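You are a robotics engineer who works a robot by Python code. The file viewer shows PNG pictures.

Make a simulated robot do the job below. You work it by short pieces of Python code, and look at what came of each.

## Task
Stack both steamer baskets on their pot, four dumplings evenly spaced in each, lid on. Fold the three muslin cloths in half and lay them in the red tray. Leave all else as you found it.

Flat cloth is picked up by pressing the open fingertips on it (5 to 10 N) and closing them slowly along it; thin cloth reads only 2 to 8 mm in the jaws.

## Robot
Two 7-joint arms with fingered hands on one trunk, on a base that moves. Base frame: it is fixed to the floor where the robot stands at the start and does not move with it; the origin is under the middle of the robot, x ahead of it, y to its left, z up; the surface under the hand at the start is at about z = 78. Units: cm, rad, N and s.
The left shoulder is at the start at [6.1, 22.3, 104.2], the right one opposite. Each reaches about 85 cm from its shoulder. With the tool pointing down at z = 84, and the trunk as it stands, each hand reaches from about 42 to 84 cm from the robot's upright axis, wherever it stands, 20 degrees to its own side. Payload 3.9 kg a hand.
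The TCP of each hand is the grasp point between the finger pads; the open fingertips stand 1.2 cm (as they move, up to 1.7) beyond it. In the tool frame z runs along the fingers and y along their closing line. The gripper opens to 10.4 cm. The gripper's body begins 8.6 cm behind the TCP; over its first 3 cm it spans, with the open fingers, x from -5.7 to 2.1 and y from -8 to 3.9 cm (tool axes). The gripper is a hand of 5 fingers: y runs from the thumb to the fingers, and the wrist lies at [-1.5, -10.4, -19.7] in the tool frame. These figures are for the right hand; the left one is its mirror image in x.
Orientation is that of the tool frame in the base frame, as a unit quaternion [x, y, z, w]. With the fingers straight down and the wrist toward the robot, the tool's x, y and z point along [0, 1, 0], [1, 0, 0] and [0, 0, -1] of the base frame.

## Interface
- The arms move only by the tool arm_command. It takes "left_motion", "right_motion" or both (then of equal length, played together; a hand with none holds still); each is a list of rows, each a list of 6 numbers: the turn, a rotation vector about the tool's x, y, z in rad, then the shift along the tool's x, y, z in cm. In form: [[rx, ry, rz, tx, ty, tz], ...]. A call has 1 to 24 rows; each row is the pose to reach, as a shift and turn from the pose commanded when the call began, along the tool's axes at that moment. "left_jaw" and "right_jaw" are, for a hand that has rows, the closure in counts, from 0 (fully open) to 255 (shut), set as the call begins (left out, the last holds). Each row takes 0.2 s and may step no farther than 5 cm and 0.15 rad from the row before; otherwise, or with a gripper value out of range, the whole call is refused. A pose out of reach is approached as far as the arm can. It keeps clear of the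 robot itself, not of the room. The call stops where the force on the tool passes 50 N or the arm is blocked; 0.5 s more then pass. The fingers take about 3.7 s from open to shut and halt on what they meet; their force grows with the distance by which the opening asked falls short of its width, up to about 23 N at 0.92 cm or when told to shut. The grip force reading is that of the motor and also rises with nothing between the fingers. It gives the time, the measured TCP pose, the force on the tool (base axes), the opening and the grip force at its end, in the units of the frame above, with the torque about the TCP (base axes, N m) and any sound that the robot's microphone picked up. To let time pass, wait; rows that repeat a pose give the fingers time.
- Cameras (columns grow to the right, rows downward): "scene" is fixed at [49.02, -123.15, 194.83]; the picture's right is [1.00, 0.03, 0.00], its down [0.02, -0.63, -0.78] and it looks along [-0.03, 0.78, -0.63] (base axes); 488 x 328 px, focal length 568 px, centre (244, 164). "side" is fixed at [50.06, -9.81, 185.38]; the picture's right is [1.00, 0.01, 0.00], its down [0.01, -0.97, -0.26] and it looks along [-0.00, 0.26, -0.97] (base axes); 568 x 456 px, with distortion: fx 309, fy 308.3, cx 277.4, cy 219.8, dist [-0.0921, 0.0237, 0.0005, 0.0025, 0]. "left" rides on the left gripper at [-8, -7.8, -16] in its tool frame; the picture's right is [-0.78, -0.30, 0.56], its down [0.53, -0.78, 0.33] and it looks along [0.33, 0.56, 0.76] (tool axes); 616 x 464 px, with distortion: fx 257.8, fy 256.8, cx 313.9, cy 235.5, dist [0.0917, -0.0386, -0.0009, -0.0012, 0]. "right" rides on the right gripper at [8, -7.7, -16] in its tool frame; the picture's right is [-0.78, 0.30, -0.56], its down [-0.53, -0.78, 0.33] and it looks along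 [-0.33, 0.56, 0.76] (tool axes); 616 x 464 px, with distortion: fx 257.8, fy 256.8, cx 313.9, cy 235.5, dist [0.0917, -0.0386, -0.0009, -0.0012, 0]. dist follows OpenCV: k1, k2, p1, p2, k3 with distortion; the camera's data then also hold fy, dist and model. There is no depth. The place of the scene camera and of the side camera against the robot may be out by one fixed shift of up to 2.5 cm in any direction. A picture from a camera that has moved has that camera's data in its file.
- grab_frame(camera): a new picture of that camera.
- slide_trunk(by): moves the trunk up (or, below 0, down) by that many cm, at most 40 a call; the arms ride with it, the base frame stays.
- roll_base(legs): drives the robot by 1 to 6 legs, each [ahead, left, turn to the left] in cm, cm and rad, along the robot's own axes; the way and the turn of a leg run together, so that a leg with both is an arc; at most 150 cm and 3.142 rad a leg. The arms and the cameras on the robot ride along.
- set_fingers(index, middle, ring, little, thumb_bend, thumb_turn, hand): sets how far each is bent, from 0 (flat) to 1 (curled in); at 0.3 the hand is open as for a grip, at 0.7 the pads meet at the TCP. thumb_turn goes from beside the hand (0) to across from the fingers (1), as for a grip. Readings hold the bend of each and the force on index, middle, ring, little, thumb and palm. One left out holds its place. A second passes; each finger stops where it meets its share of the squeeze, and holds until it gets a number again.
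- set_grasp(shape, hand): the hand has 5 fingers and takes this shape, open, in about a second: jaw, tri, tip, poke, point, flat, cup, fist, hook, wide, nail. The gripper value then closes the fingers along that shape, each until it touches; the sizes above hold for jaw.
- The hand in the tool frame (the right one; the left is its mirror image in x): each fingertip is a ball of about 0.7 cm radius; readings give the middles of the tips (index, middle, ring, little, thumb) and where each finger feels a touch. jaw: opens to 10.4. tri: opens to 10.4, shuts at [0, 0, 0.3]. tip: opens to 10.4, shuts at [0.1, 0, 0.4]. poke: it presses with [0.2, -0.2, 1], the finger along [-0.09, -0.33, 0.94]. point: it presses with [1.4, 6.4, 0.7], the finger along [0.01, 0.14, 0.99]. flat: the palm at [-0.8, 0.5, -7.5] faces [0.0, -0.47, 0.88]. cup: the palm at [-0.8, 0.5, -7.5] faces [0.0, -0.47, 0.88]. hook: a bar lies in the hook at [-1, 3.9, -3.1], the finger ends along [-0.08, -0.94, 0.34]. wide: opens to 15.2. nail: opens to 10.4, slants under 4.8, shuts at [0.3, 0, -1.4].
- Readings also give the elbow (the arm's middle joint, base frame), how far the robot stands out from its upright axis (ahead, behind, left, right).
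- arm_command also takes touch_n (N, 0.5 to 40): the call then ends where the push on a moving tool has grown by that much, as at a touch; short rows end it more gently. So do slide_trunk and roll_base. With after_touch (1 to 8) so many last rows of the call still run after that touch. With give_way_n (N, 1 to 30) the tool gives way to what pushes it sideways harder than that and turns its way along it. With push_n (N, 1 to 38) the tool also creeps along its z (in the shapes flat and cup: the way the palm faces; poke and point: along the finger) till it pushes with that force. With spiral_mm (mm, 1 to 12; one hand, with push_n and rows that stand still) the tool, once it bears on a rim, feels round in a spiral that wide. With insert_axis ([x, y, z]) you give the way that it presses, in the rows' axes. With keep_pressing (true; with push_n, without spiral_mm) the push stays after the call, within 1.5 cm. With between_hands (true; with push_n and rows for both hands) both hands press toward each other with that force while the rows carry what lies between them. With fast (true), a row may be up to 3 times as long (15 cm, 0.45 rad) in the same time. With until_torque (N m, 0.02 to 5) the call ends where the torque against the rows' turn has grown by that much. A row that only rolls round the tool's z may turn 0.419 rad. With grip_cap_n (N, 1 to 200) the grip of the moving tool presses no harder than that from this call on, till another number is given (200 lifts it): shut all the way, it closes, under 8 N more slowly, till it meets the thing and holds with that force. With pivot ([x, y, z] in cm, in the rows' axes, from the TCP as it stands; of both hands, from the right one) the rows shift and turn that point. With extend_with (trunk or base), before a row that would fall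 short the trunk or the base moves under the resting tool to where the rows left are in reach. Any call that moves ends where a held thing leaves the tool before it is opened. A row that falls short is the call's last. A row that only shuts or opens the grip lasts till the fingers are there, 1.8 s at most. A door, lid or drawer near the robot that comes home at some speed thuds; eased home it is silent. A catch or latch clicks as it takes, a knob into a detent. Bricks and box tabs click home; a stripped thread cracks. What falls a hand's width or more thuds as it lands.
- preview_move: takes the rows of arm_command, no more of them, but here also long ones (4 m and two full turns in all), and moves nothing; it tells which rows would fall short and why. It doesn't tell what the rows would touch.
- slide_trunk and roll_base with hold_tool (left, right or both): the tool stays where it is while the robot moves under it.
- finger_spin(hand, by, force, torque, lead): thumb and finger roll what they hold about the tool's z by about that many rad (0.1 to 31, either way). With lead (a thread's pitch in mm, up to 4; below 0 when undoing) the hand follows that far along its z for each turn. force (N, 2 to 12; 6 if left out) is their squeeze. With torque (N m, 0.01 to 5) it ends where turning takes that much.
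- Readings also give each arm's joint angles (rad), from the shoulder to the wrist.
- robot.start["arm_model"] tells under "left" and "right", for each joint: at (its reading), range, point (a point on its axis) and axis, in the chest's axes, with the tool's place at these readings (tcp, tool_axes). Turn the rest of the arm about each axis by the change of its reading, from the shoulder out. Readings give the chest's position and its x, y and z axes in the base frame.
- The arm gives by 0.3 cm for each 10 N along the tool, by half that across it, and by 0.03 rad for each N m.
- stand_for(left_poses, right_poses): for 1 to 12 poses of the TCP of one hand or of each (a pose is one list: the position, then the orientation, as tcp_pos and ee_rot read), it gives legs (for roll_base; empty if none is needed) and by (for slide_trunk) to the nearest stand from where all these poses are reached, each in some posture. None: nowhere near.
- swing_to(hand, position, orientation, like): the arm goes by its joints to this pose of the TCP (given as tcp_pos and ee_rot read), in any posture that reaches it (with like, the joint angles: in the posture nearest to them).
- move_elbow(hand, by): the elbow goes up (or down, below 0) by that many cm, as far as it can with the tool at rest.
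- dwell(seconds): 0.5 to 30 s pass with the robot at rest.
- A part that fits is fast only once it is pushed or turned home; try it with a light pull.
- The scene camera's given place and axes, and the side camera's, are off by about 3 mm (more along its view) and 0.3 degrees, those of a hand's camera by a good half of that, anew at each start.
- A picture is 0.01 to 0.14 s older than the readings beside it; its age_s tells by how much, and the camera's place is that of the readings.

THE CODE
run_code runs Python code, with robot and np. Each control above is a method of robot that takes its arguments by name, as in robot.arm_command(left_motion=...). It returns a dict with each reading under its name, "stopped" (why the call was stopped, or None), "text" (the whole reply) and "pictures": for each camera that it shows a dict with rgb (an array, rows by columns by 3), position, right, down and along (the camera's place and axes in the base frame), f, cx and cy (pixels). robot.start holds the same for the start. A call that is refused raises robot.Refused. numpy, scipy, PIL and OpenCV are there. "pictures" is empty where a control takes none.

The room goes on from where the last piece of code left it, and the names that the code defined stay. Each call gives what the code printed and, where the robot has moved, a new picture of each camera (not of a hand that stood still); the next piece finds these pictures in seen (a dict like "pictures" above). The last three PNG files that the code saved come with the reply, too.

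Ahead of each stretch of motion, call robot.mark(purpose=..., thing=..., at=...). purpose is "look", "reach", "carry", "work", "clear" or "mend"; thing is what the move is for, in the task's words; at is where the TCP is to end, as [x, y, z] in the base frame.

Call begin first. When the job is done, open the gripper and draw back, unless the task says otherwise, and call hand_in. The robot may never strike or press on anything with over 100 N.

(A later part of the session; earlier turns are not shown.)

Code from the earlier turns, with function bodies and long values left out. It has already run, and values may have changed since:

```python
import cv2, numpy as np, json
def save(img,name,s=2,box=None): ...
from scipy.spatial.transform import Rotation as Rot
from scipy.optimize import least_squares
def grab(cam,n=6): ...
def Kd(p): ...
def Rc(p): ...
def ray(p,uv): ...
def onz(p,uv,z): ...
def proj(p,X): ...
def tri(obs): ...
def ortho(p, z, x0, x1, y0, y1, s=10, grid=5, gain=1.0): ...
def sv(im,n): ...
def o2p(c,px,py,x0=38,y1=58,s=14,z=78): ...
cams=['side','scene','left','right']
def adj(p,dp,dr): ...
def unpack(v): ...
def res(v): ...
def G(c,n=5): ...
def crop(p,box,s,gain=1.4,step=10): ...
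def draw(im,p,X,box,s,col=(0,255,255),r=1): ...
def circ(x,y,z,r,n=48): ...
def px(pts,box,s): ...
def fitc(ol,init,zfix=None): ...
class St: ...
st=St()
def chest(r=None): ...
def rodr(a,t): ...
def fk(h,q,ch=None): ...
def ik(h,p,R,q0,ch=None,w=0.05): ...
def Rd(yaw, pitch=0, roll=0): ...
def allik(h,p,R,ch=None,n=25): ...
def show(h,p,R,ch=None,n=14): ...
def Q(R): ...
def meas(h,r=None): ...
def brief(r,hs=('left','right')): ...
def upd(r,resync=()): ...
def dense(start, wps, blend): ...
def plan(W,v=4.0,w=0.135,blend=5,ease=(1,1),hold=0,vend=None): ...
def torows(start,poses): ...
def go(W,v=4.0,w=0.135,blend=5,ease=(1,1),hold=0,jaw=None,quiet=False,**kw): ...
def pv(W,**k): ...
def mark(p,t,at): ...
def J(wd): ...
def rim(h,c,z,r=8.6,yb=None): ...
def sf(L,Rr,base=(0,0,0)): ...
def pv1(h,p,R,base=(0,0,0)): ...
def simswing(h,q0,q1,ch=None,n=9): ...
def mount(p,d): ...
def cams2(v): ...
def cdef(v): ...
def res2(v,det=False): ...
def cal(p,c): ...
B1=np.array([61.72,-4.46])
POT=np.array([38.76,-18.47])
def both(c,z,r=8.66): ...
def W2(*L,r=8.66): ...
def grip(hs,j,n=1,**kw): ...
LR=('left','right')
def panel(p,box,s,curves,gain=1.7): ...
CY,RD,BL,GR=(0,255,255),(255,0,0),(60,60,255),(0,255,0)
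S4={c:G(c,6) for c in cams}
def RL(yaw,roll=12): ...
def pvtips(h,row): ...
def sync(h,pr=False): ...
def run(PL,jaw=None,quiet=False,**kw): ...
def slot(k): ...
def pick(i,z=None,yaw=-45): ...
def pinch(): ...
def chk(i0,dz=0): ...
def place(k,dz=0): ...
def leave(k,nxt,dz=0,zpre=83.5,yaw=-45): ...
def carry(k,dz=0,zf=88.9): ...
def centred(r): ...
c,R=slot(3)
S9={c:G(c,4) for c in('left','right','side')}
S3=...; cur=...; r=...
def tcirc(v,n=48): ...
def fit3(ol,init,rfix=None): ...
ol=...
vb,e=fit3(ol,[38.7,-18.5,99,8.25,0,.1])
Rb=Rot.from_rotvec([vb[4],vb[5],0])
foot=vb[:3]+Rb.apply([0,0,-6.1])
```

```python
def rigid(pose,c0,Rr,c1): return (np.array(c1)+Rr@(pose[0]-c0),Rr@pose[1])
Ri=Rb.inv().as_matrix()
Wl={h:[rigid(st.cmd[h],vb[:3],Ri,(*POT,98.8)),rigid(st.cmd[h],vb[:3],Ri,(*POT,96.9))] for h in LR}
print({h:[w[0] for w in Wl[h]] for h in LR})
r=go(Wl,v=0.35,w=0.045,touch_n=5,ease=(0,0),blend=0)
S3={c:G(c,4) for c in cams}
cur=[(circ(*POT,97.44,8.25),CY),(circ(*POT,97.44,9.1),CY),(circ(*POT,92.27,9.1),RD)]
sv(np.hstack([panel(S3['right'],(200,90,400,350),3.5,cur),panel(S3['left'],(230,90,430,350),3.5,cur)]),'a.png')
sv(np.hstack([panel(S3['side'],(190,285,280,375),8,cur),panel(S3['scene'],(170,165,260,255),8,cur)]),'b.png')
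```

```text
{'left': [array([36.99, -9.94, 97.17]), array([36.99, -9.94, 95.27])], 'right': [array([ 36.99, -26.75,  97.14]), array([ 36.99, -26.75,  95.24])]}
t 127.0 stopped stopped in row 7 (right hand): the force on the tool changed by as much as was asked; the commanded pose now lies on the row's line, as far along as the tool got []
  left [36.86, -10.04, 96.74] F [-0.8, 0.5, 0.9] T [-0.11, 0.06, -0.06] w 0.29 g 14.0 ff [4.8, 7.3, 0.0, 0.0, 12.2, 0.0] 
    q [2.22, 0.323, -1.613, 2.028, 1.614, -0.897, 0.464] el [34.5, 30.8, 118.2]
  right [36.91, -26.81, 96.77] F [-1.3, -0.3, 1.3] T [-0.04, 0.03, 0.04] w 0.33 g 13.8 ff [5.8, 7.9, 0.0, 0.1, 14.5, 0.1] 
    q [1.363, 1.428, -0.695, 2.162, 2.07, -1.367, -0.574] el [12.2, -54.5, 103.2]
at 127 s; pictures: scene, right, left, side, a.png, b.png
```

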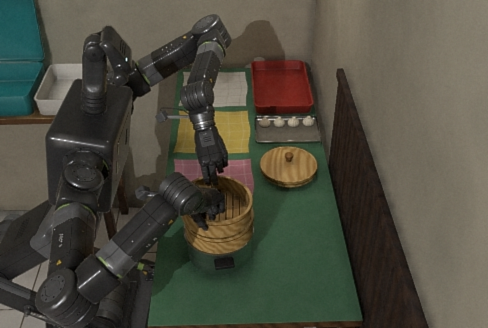

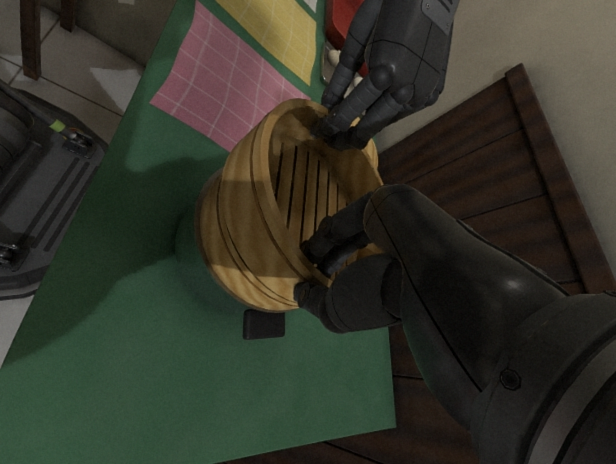

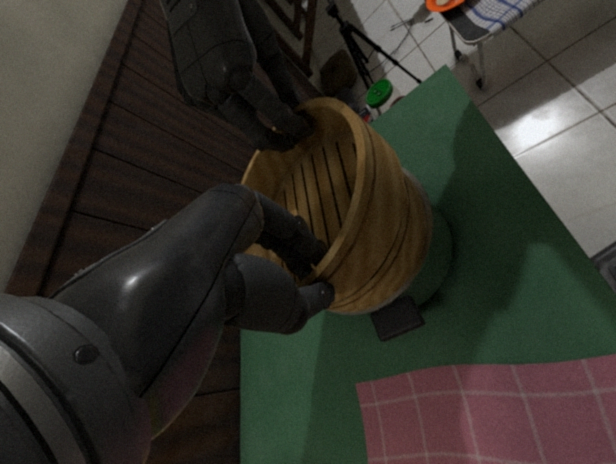

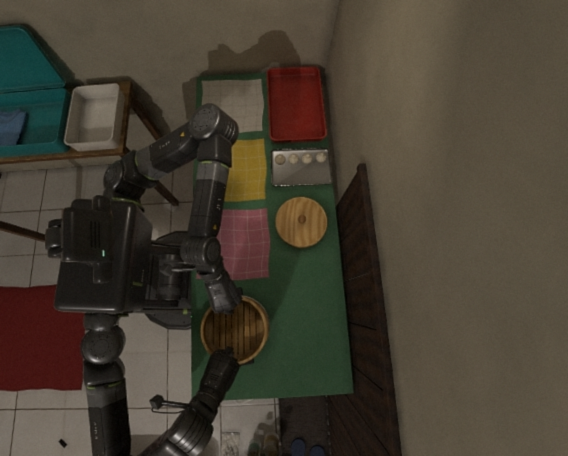

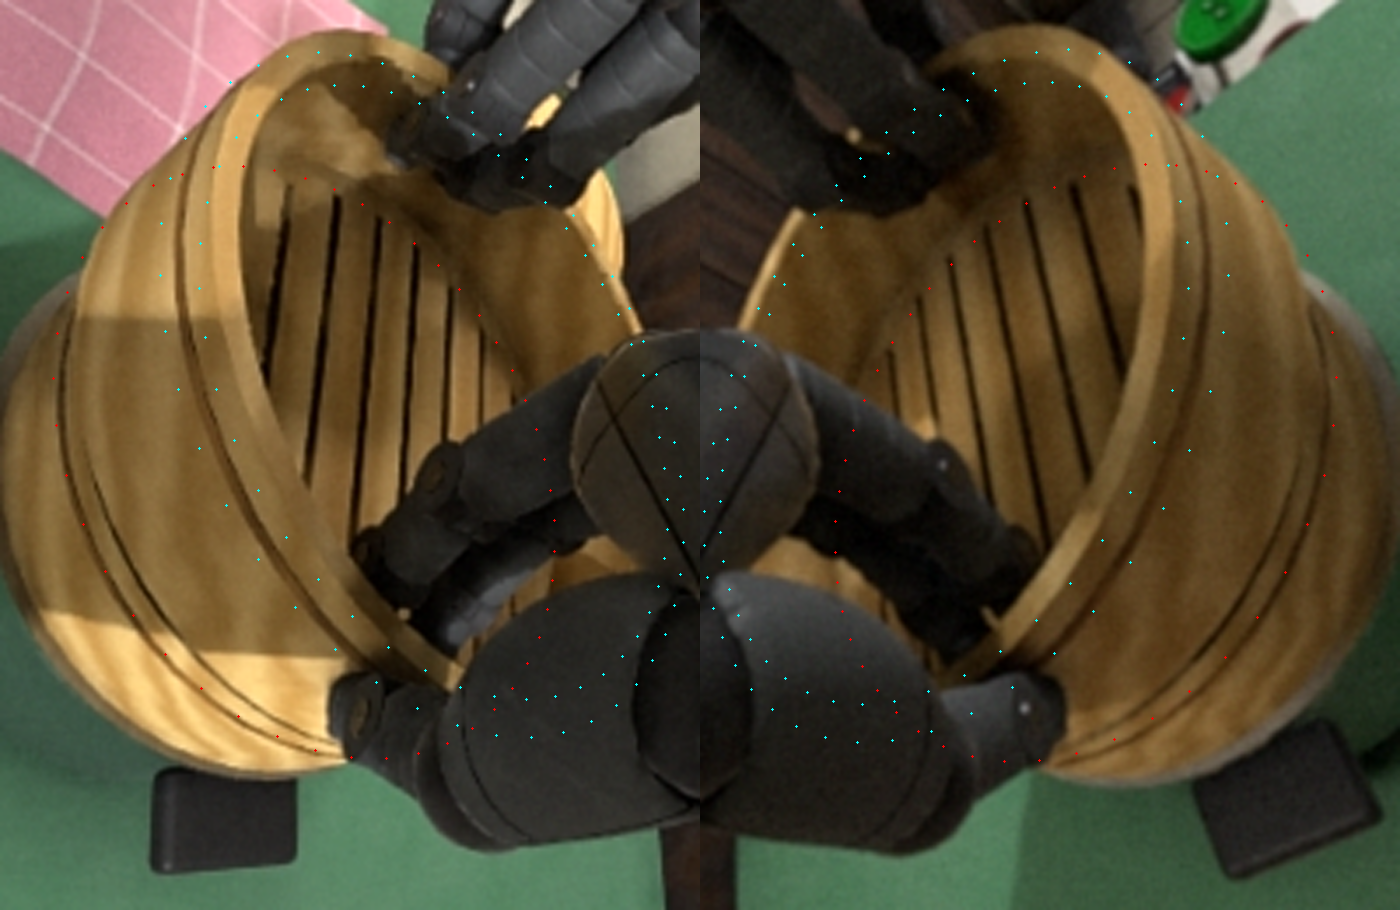

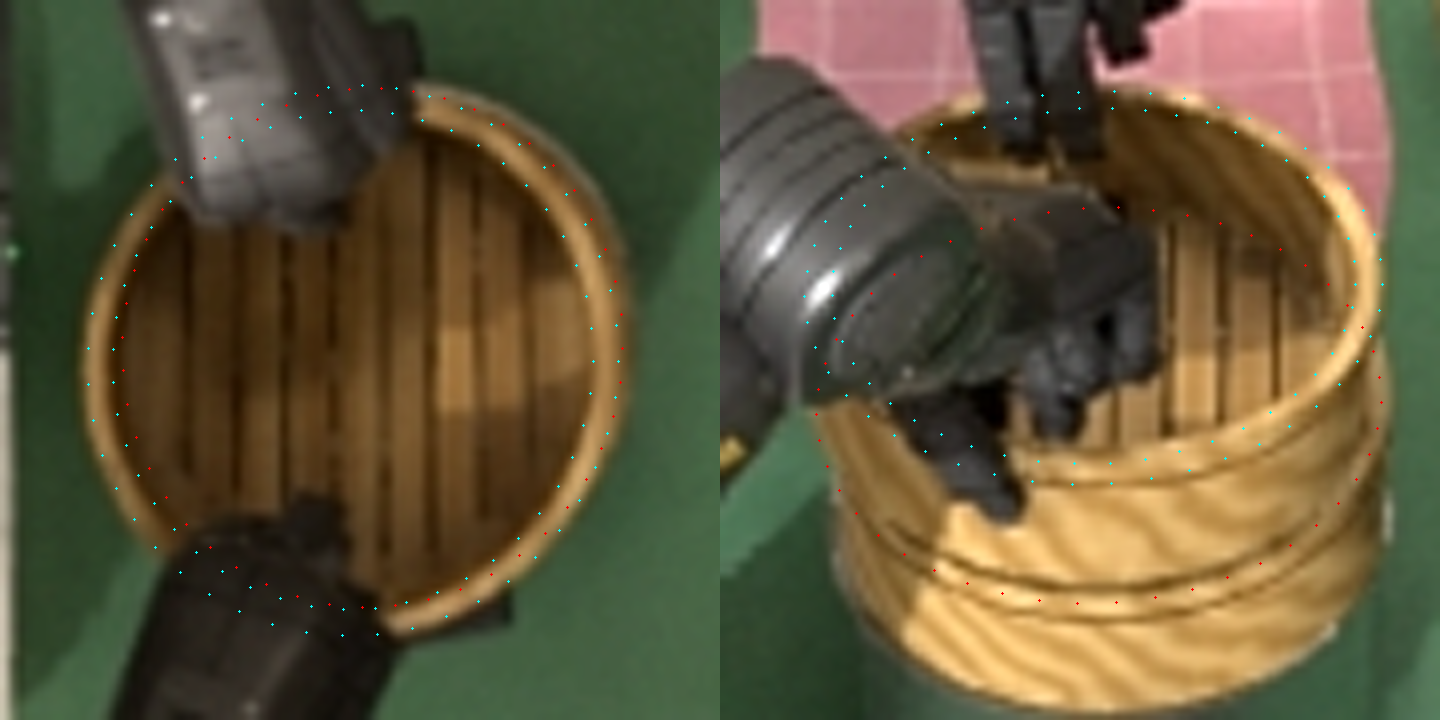

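```python
ol=[(S3['right'],px([(239,240),(255,135),(300,85),(360,64),(420,78),(255,350),(290,455),(340,555),(400,630),(580,225),(625,310)],(200,90),3.5)),
(S3['left'],px(np.array([(1146,260),(1130,130),(1090,78),(1030,57),(960,72),(1122,400),(1082,500),(1030,585),(965,655),(800,220),(752,315)])-[700,0],(230,90),3.5)),
(S3['side'],px([(111,370),(594,370),(150,228),(550,220),(545,510),(440,598),(160,520)],(190,285),8)),
(S3['scene'],px(np.array([(1356,280),(1300,165),(1200,112),(1290,398),(1200,440),(1100,453)])-[720,0],(170,165),8))]
vb,e=fit3(ol,[38.7,-18.5,98,8.25,0,.1],8.24); print(vb,np.degrees(vb[4:]),e)
Rb=Rot.from_rotvec([vb[4],vb[5],0]); foot=vb[:3]+Rb.apply([0,0,-6.1]); print('foot centre',foot,'far/near foot z',(foot+Rb.apply([7.8,0,0]))[2],(foot+Rb.apply([-7.8,0,0]))[2])
# lower basket: dark band line, compared with the earlier view
print(fitc([(S3['right'],px([(58,390),(75,490),(130,610),(220,715),(310,755)],(200,90),3.5)),(S3['left'],px(np.array([(1330,390),(1312,500),(1260,615),(1170,715),(1090,753)])-[700,0],(230,90),3.5)),(S3['scene'],px(np.array([(1100,620),(1000,603),(1250,590),(1340,520),(900,560)])-[720,0],(170,165),8))],[38.7,-18.5,91.5,9.1]))
print(fitc([(S4['right'],px([(372,400),(430,505),(530,605),(650,680),(780,716),(880,703)],(60,0),4))],[38.7,-18.5,91.5,9.1],91.5))
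print(robot.grab_frame(camera='side').keys())
```

```text
[ 38.9  -18.52  98.13   8.24  -0.01   0.06] [-0.58  3.7 ] [ 0.34 -0.94  0.39 -0.23  0.01  1.12  0.87 -0.75 -1.58 -0.39 -0.1   0.85 -0.87 -0.62  0.17  0.61  0.5  -0.02 -0.76 -1.56 -0.67 -0.68  0.3   0.18  0.02  0.54
  0.19 -0.25  0.15  0.32  0.1   0.15 -0.4  -0.58 -0.71]
foot centre [ 38.5  -18.59  92.04] far/near foot z 91.53494014063838 92.54281127460015
(array([ 39.11, -18.49,  91.52,   9.  ]), np.float64(0.1654592321122017))
(array([ 38.77, -18.65,  91.5 ,   9.  ]), np.float64(0.03934681243650395))
dict_keys(['stopped', 'text', 'taken', 'pictures'])
at 127 s; pictures: none, as the robot has not moved
```

```python
Ri=Rb.inv().as_matrix(); ct=np.array([39.08,-18.5])
Wl={h:[(st.cmd[h][0]+[.55,.05,.1],st.cmd[h][1]),rigid(st.cmd[h],vb[:3],Ri,(*ct,97.45)),rigid(st.cmd[h],vb[:3],Ri,(*ct,97.05))] for h in LR}
print({h:[w[0] for w in Wl[h]] for h in LR})
r=go(Wl,v=0.25,w=0.03,touch_n=5,ease=(0,0),blend=0)
S3={c:G(c,4) for c in cams}
cur=[(circ(*ct,97.44,8.25),CY),(circ(*ct,97.44,9.1),CY),(circ(*POT,87.1,9.33),RD)]
sv(np.hstack([panel(S3['right'],(180,90,380,350),3.5,cur),panel(S3['left'],(250,90,450,350),3.5,cur)]),'a.png')
sv(np.hstack([panel(S3['side'],(190,285,280,375),8,cur),panel(S3['scene'],(170,175,260,265),8,cur)]),'b.png')
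```

```text
{'left': [array([37.54, -9.9 , 96.75]), array([37.27, -9.91, 95.94]), array([37.27, -9.91, 95.54])], 'right': [array([ 37.53, -26.68,  96.8 ]), array([ 37.26, -26.69,  95.82]), array([ 37.26, -26.69,  95.42])]}
t 128.5 stopped stopped in row 5 (right hand): the force on the tool changed by as much as was asked; the commanded pose now lies on the row's line, as far along as the tool got []
  left [37.35, -9.96, 96.84] F [-2.5, 0.2, 0.8] T [-0.07, 0.03, -0.03] w 0.29 g 13.9 ff [4.8, 7.0, 0.1, 0.0, 12.4, 0.0] 
    q [2.217, 0.326, -1.613, 2.023, 1.602, -0.899, 0.452] el [34.5, 30.9, 118.2]
  right [37.32, -26.74, 96.91] F [-3.1, -0.1, 1.7] T [-0.09, 0.04, 0.02] w 0.24 g 14.5 ff [5.3, 7.7, 0.0, 0.0, 13.8, 0.0] 
    q [1.36, 1.419, -0.691, 2.154, 2.063, -1.363, -0.579] el [12.5, -54.5, 103.1]
at 129 s; pictures: scene, right, left, side, a.png, b.png
```

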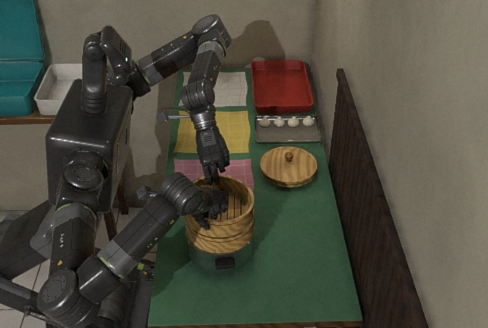

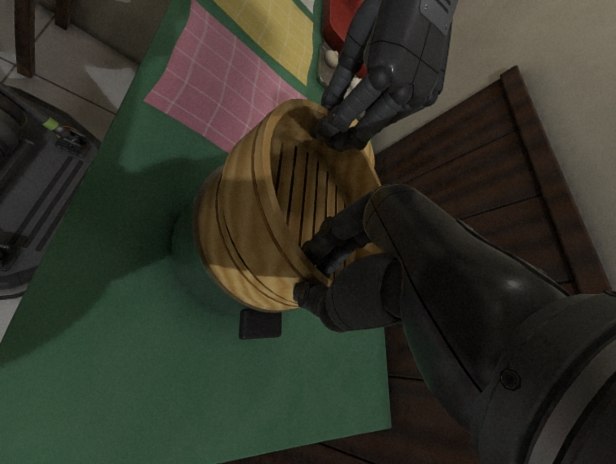

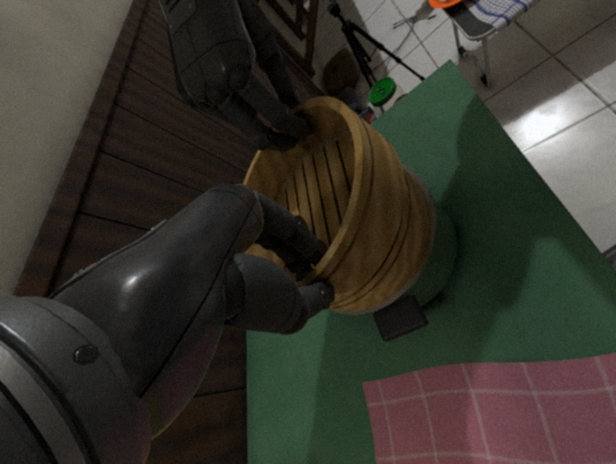

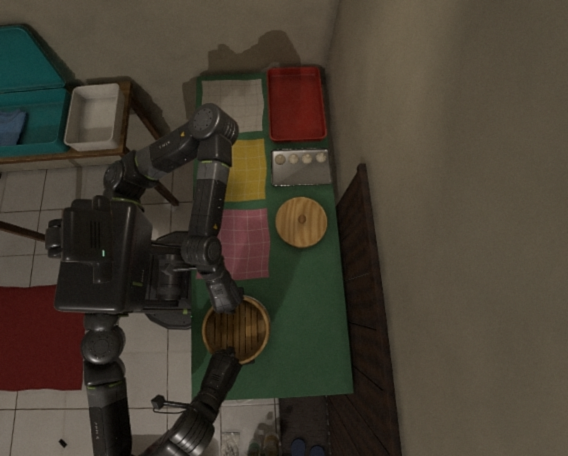

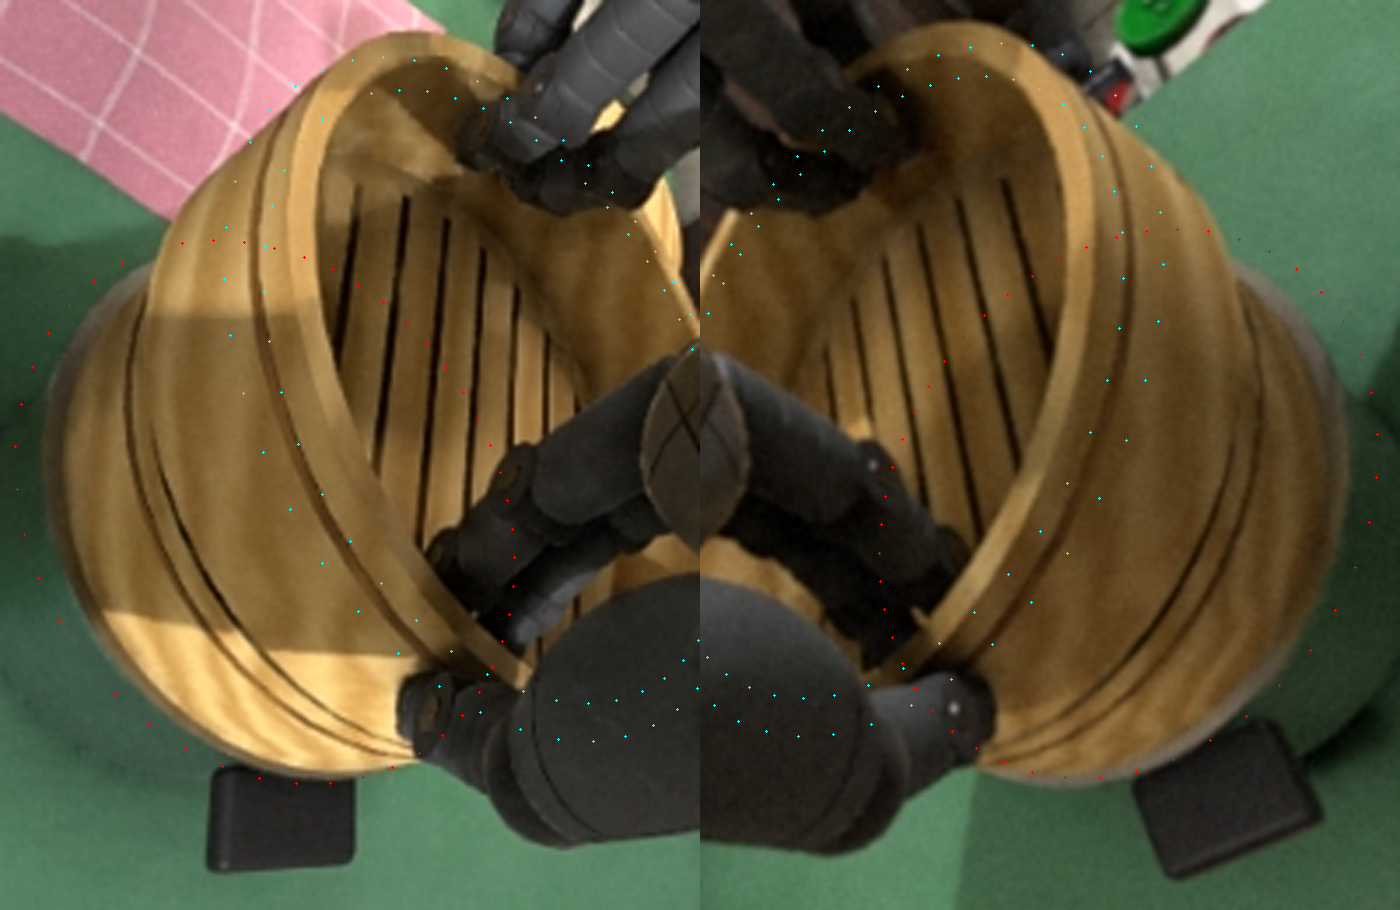

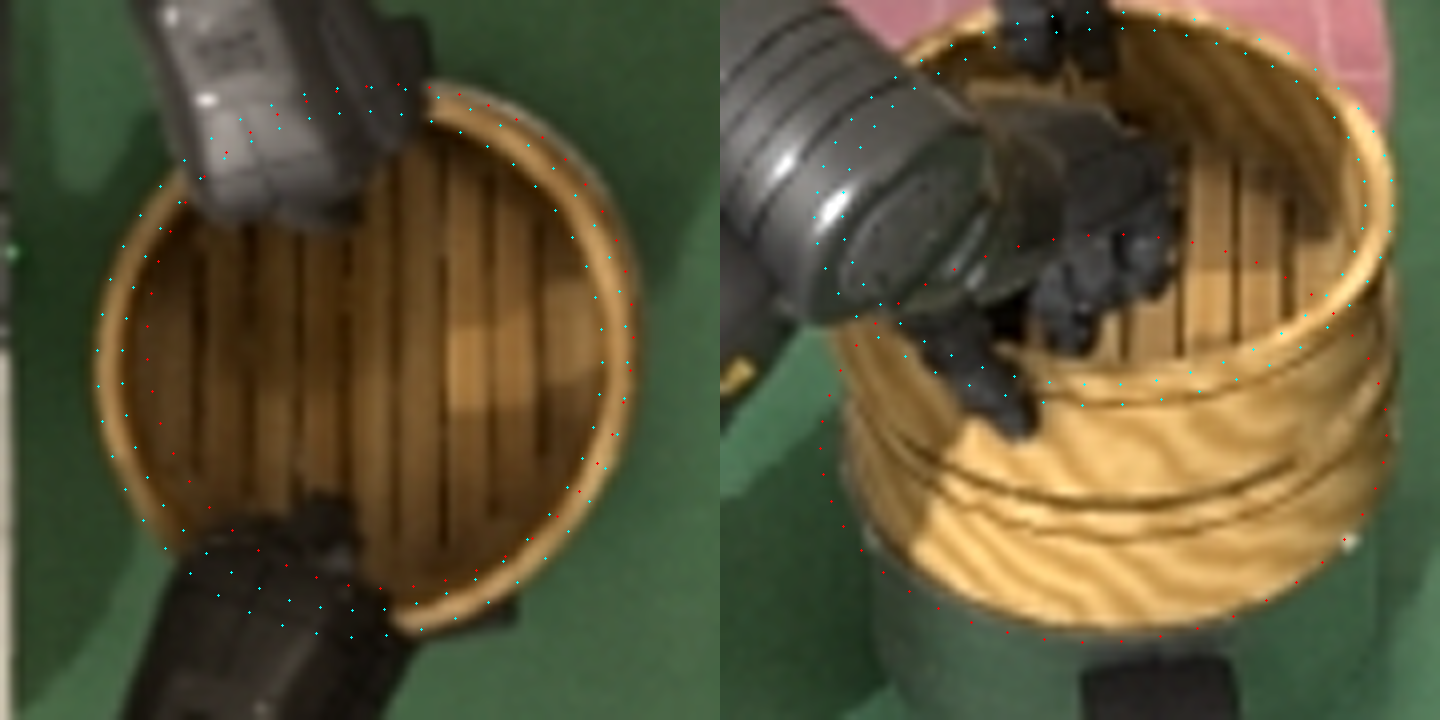

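```python
o7=[700,0]
ol=[(S3['right'],px([(317,240),(332,135),(375,82),(430,60),(490,72),(333,350),(368,455),(415,555),(475,630),(645,225),(690,310)],(180,90),3.5)),
(S3['left'],px(np.array([(1067,260),(1052,130),(1012,75),(955,53),(885,66),(1043,400),(1006,500),(955,585),(895,655),(742,210),(703,290)])-o7,(250,90),3.5)),
(S3['side'],px([(122,370),(608,370),(163,228),(563,220),(558,510),(450,598),(172,520)],(190,285),8))]
vb,e=fit3(ol,[39.3,-18.5,98,8.25,0,.1],8.24); print(vb,np.degrees(vb[4:]),e)
Rb=Rot.from_rotvec([vb[4],vb[5],0]); foot=vb[:3]+Rb.apply([0,0,-6.1]); print('foot centre',foot,'far/near foot z',(foot+Rb.apply([7.8,0,0]))[2],(foot+Rb.apply([-7.8,0,0]))[2])
print('lower band',fitc([(S3['right'],px([(127,390),(143,490),(197,610),(290,715),(390,757)],(180,90),3.5)),(S3['left'],px(np.array([(1262,390),(1245,500),(1192,615),(1100,717),(1015,757)])-o7,(250,90),3.5)),(S3['scene'],px(np.array([(1120,541),(1000,522),(1260,512),(1350,440),(910,475)])-[720,0],(170,175),8))],[38.7,-18.5,91.5,9.1],91.5))
print('pot',fitc([(S3['right'],px([(42,480),(65,350),(120,285),(75,615),(160,715)],(180,90),3.5)),(S3['left'],px(np.array([(1349,470),(1325,345),(1270,282),(1310,620),(1210,735),(1080,787)])-o7,(250,90),3.5))],[38.7,-18.5,87.1,9.3],87.1))
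```

```text
[ 39.32 -18.39  98.28   8.24  -0.01   0.08] [-0.38  4.71] [-0.09 -0.79  0.38 -0.39 -0.63  0.45  0.31 -1.69 -2.1  -0.06 -0.29  1.01 -0.05  0.29  0.29 -0.7   0.6  -0.36 -0.76 -1.85 -0.66 -0.01  0.3  -0.07  0.46  0.7
 -0.15 -0.54  0.  ]
foot centre [ 38.82 -18.43  92.2 ] far/near foot z 91.56055196904582 92.8404479844131
lower band (array([ 39.56, -18.45,  91.5 ,   8.99]), np.float64(0.25670627715498107))
pot (array([ 39.46, -18.39,  87.1 ,   9.37]), np.float64(0.1040399849136886))
at 129 s; pictures: none, as the robot has not moved
```

```python
mark('mend','second steamer basket',rim('right',(39.5,-18.42),95.5)[0])
Ri=Rb.inv().as_matrix(); ct=np.array([39.5,-18.42])
Wl={h:[(st.cmd[h][0]+[-.2,0,.1],st.cmd[h][1]),(st.cmd[h][0]+[-.2,0,1.5],st.cmd[h][1]),rigid(st.cmd[h],vb[:3],Ri,(*ct,99.4))] for h in LR}
print({h:[w[0] for w in Wl[h]] for h in LR})
r=go(Wl,v=[.15,.5,.5],w=0.03,ease=(0,0),blend=0,jaw=255,grip_cap_n=23)
S3={c:G(c,4) for c in cams}
cur=[(circ(*ct,99.4,8.25),CY),(circ(*ct,92.27,9.05),RD)]
sv(np.hstack([panel(S3['right'],(180,90,380,350),3.5,cur),panel(S3['left'],(250,90,450,350),3.5,cur)]),'a.png')
sv(np.hstack([panel(S3['side'],(190,285,280,375),8,cur),panel(S3['scene'],(170,165,260,255),8,cur)]),'b.png')
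```

```text
{'left': [array([37.34, -9.89, 96.81]), array([37.34, -9.89, 98.22]), array([37.85, -9.91, 97.75])], 'right': [array([ 37.33, -26.68,  96.84]), array([ 37.33, -26.68,  98.25]), array([ 37.84, -26.7 ,  97.67])]}
t 130.6 stopped None []
  left [37.83, -9.95, 97.78] F [0.1, 1.3, -0.8] T [-0.09, 0.02, -0.02] w 0.18 g 22.9 ff [9.2, 10.6, 0.0, 0.0, 20.9, 0.1] 
    q [2.257, 0.319, -1.613, 2.051, 1.524, -0.915, 0.494] el [34.0, 30.7, 119.3]
  right [37.78, -26.77, 97.72] F [-0.3, -0.7, -0.1] T [-0.07, 0.02, -0.01] w 0.2 g 22.7 ff [10.1, 11.6, 0.0, 0.0, 22.7, 0.0] 
    q [1.346, 1.471, -0.665, 2.192, 2.056, -1.279, -0.625] el [10.9, -54.8, 103.7]
at 131 s; pictures: scene, right, left, side, a.png, b.png
```

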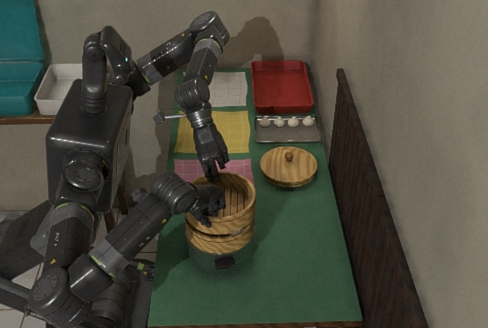

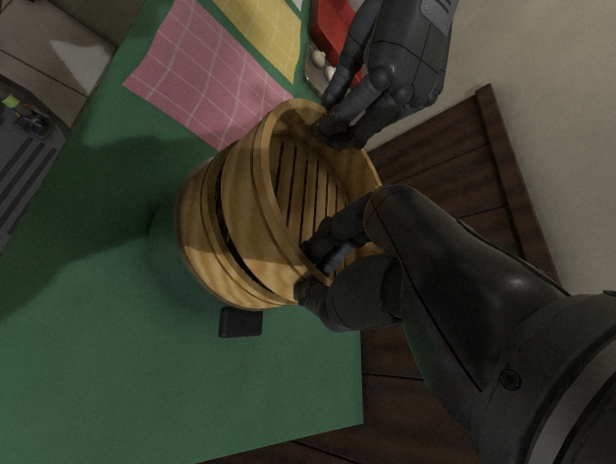

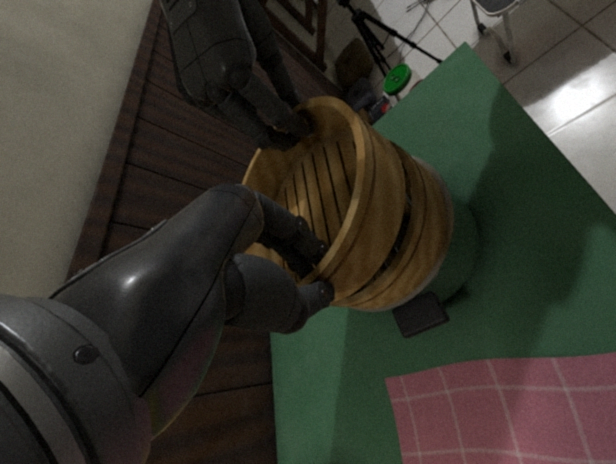

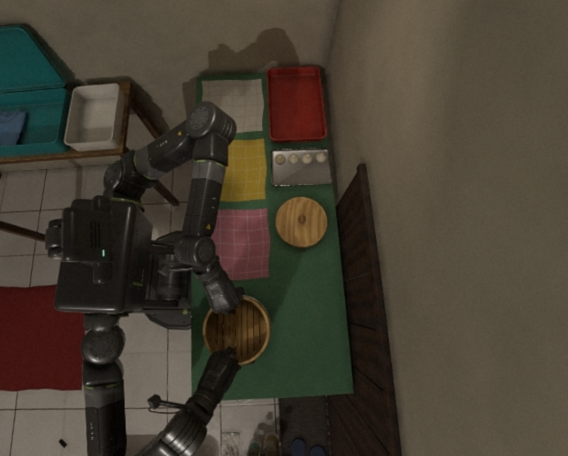

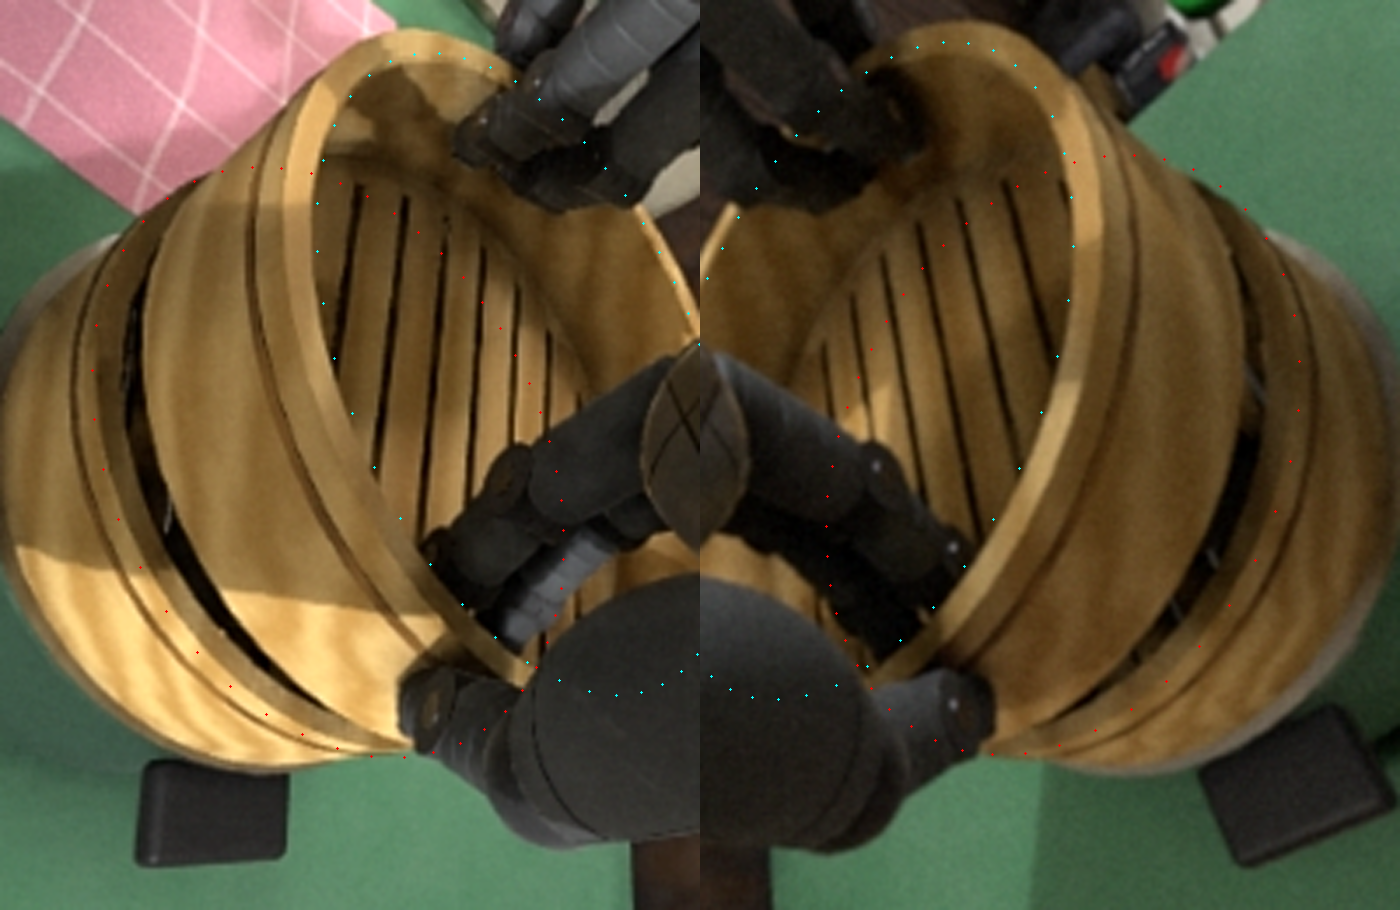

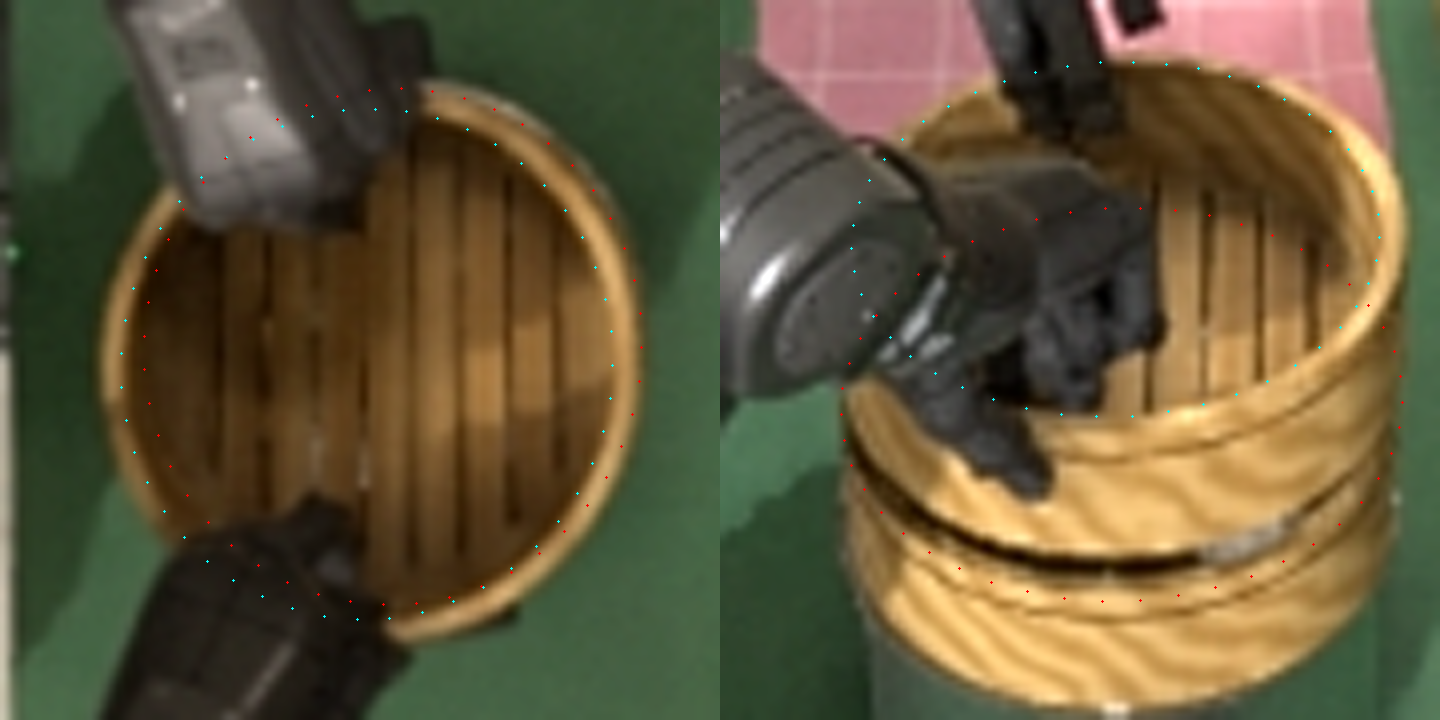

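```python
mark('carry','second steamer basket',st.cmd['right'][0]+[0,0,-1.9])
r=go({h:[(st.cmd[h][0]+[-.05,0,-2.3],st.cmd[h][1])] for h in LR},v=0.3,touch_n=5,ease=(0,0))
S3={c:G(c,4) for c in cams}
cur=[(circ(*ct,97.44,8.25),CY),(circ(*ct,92.27,9.05),RD)]
sv(np.hstack([panel(S3['right'],(170,90,370,350),3.5,cur),panel(S3['left'],(260,90,460,350),3.5,cur)]),'a.png')
sv(np.hstack([panel(S3['side'],(190,285,280,375),8,cur),panel(S3['scene'],(170,175,260,265),8,cur)]),'b.png')
```

```text
t 132.6 stopped stopped in row 8 (right hand): the force on the tool changed by as much as was asked; the commanded pose now lies on the row's line, as far along as the tool got []
  left [37.78, -9.94, 96.34] F [-0.6, 1.3, -0.2] T [-0.08, -0.01, -0.03] w 0.29 g 23.1 ff [9.7, 11.9, 0.1, 0.1, 22.8, 0.0] 
    q [2.232, 0.314, -1.632, 2.07, 1.473, -0.902, 0.524] el [34.4, 30.6, 118.6]
  right [37.76, -26.76, 96.31] F [-0.9, 0.4, 1.7] T [-0.08, 0.01, 0.02] w 0.22 g 23.2 ff [10.1, 13.2, 0.1, 0.0, 23.1, 0.0] 
    q [1.304, 1.499, -0.682, 2.211, 2.047, -1.229, -0.654] el [10.1, -54.9, 103.9]
at 133 s; pictures: scene, right, left, side, a.png, b.png
```

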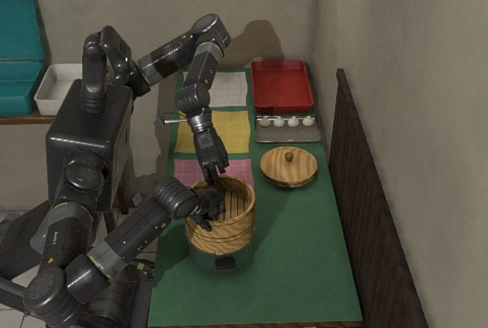

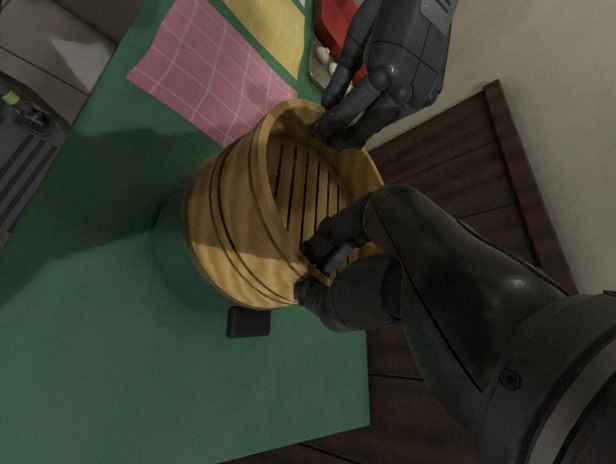

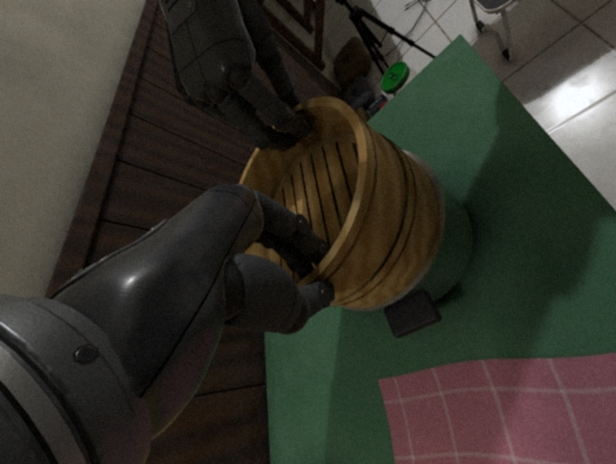

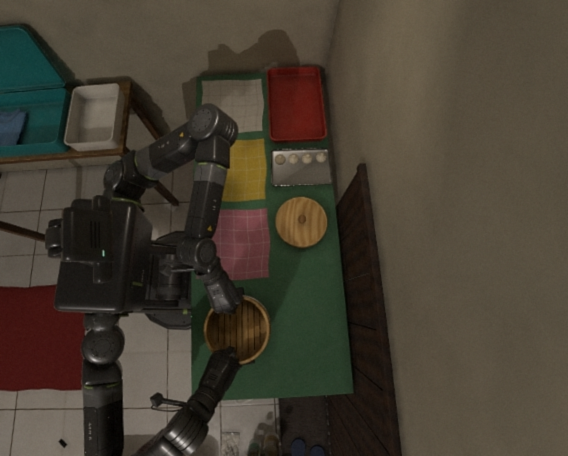

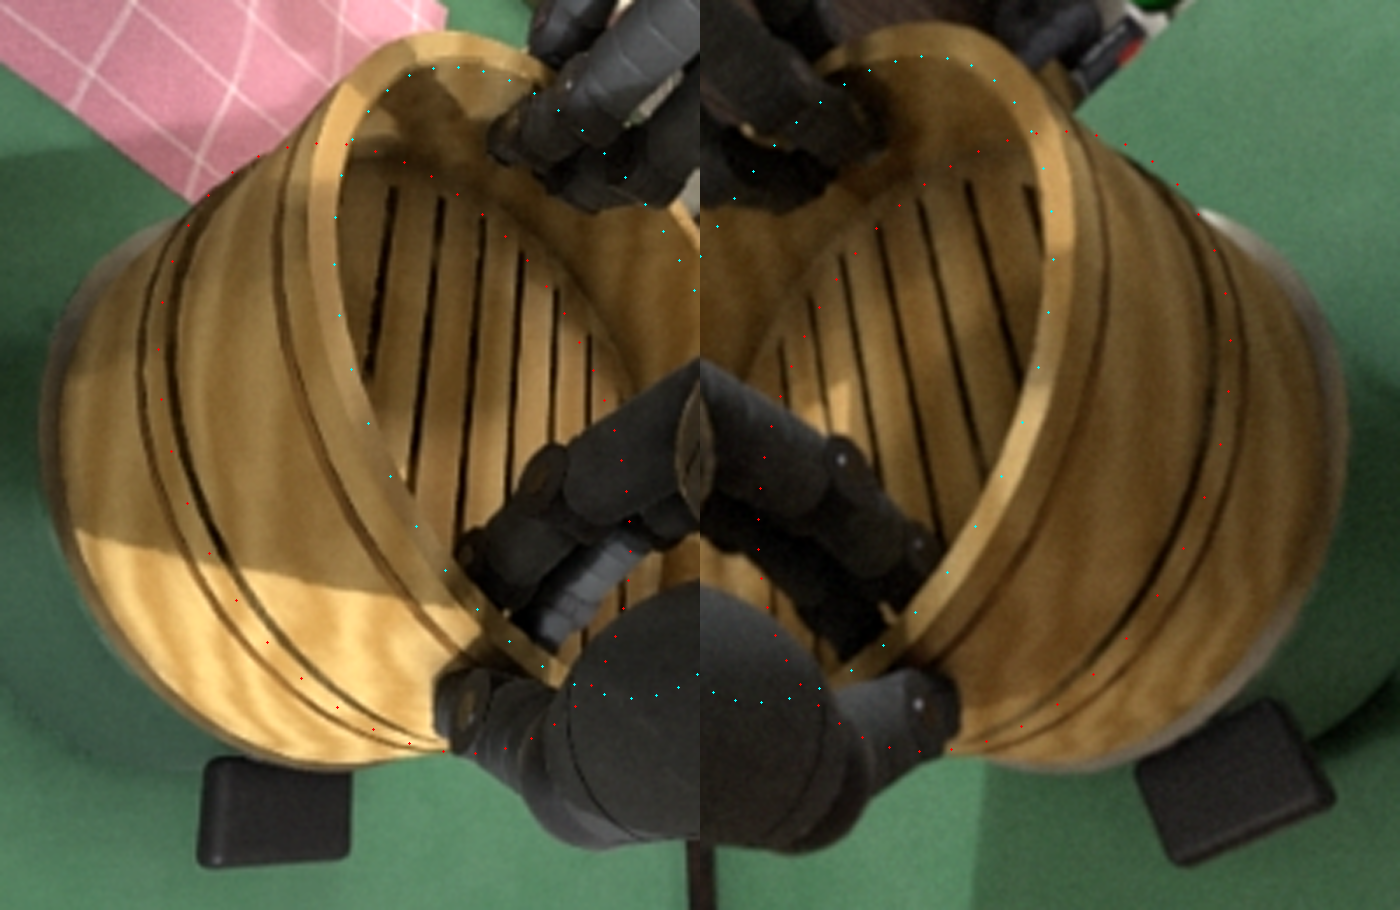

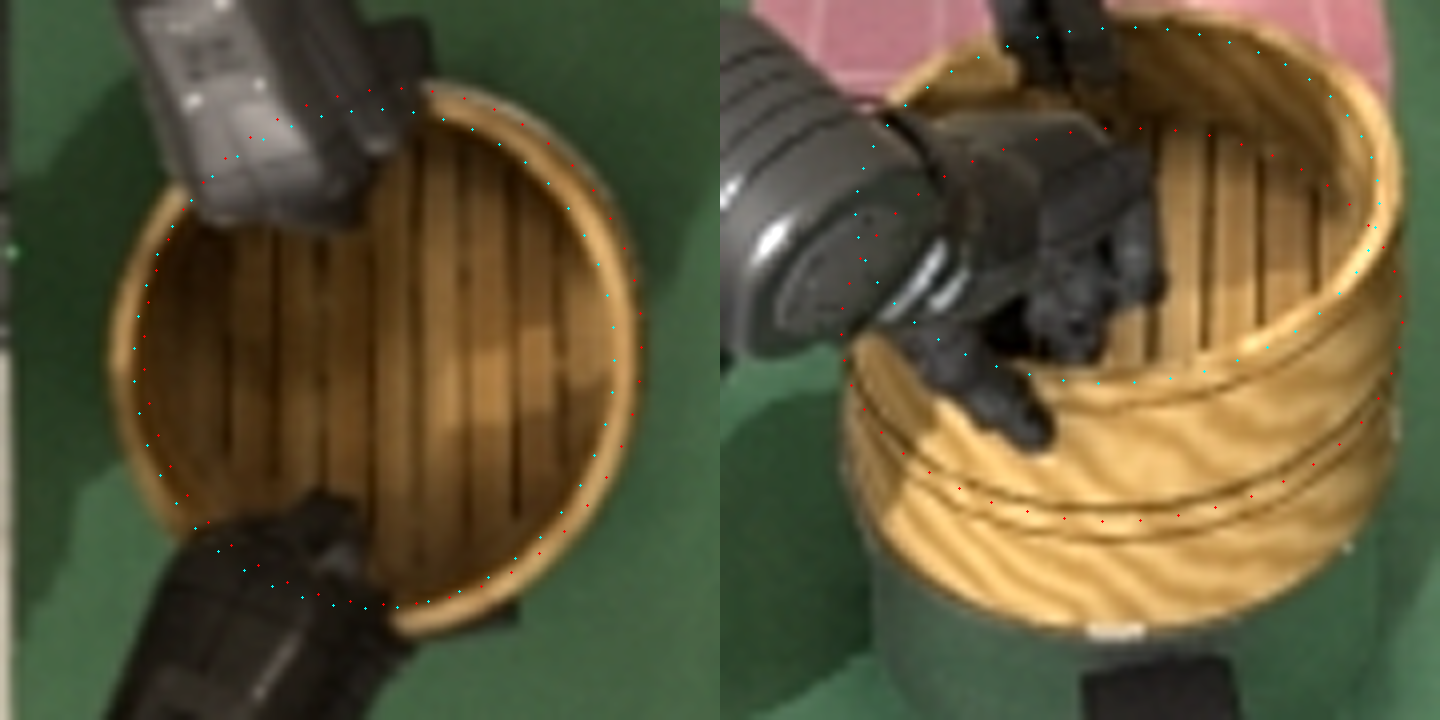

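```python
mark('clear','second steamer basket',st.cmd['right'][0]+[0,0,7])
r=grip(LR,J(3.3),n=5,quiet=True); print([r[h+'_gripper_width'] for h in LR])
up=lambda h,d:(st.cmd[h][0]+[-.8,0,d],st.cmd[h][1])
r=go({'left':[up('left',6.5),((44,10,101),RL(-60))],'right':[up('right',6.5),((46,-40,104),Rd(76))]},v=[2.5,4],blend=3)
S4={c:G(c,5) for c in cams}
cur=[(circ(*ct,97.7,8.25),CY),(circ(*ct,97.7,9.1),CY),(circ(*ct,87.1,9.33),RD)]
sv(np.hstack([panel(S4['side'],(190,285,280,375),8,cur),panel(S4['scene'],(170,175,260,265),8,cur)]),'a.png')
sv(np.hstack([panel(S4['right'],(110,0,350,240),3.5,cur),panel(S4['left'],(290,0,530,240),3.5,cur)]),'b.png')
```

```text
[3.34, 3.39]
t 137.9 stopped None []
  left [43.96, 9.94, 100.98] F [-0.1, 0.2, -0.4] T [-0.06, -0.04, 0.01] w 3.34 g 0.0 ff [0.0, 0.1, 0.1, 0.1, 0.0, 0.0] 
    q [2.283, 0.86, -1.597, 2.108, 1.721, -1.121, 0.218] el [26.0, 45.8, 115.5]
  right [45.99, -39.94, 103.96] F [-0.2, 0.2, 0.0] T [-0.04, -0.01, -0.02] w 3.41 g 0.1 ff [0.0, 0.0, 0.1, 0.1, 0.0, 0.0] 
    q [1.696, 1.133, -0.784, 1.353, 1.991, -1.93, -0.859] el [21.4, -51.4, 104.5]
at 138 s; pictures: scene, right, left, side, a.png, b.png
```

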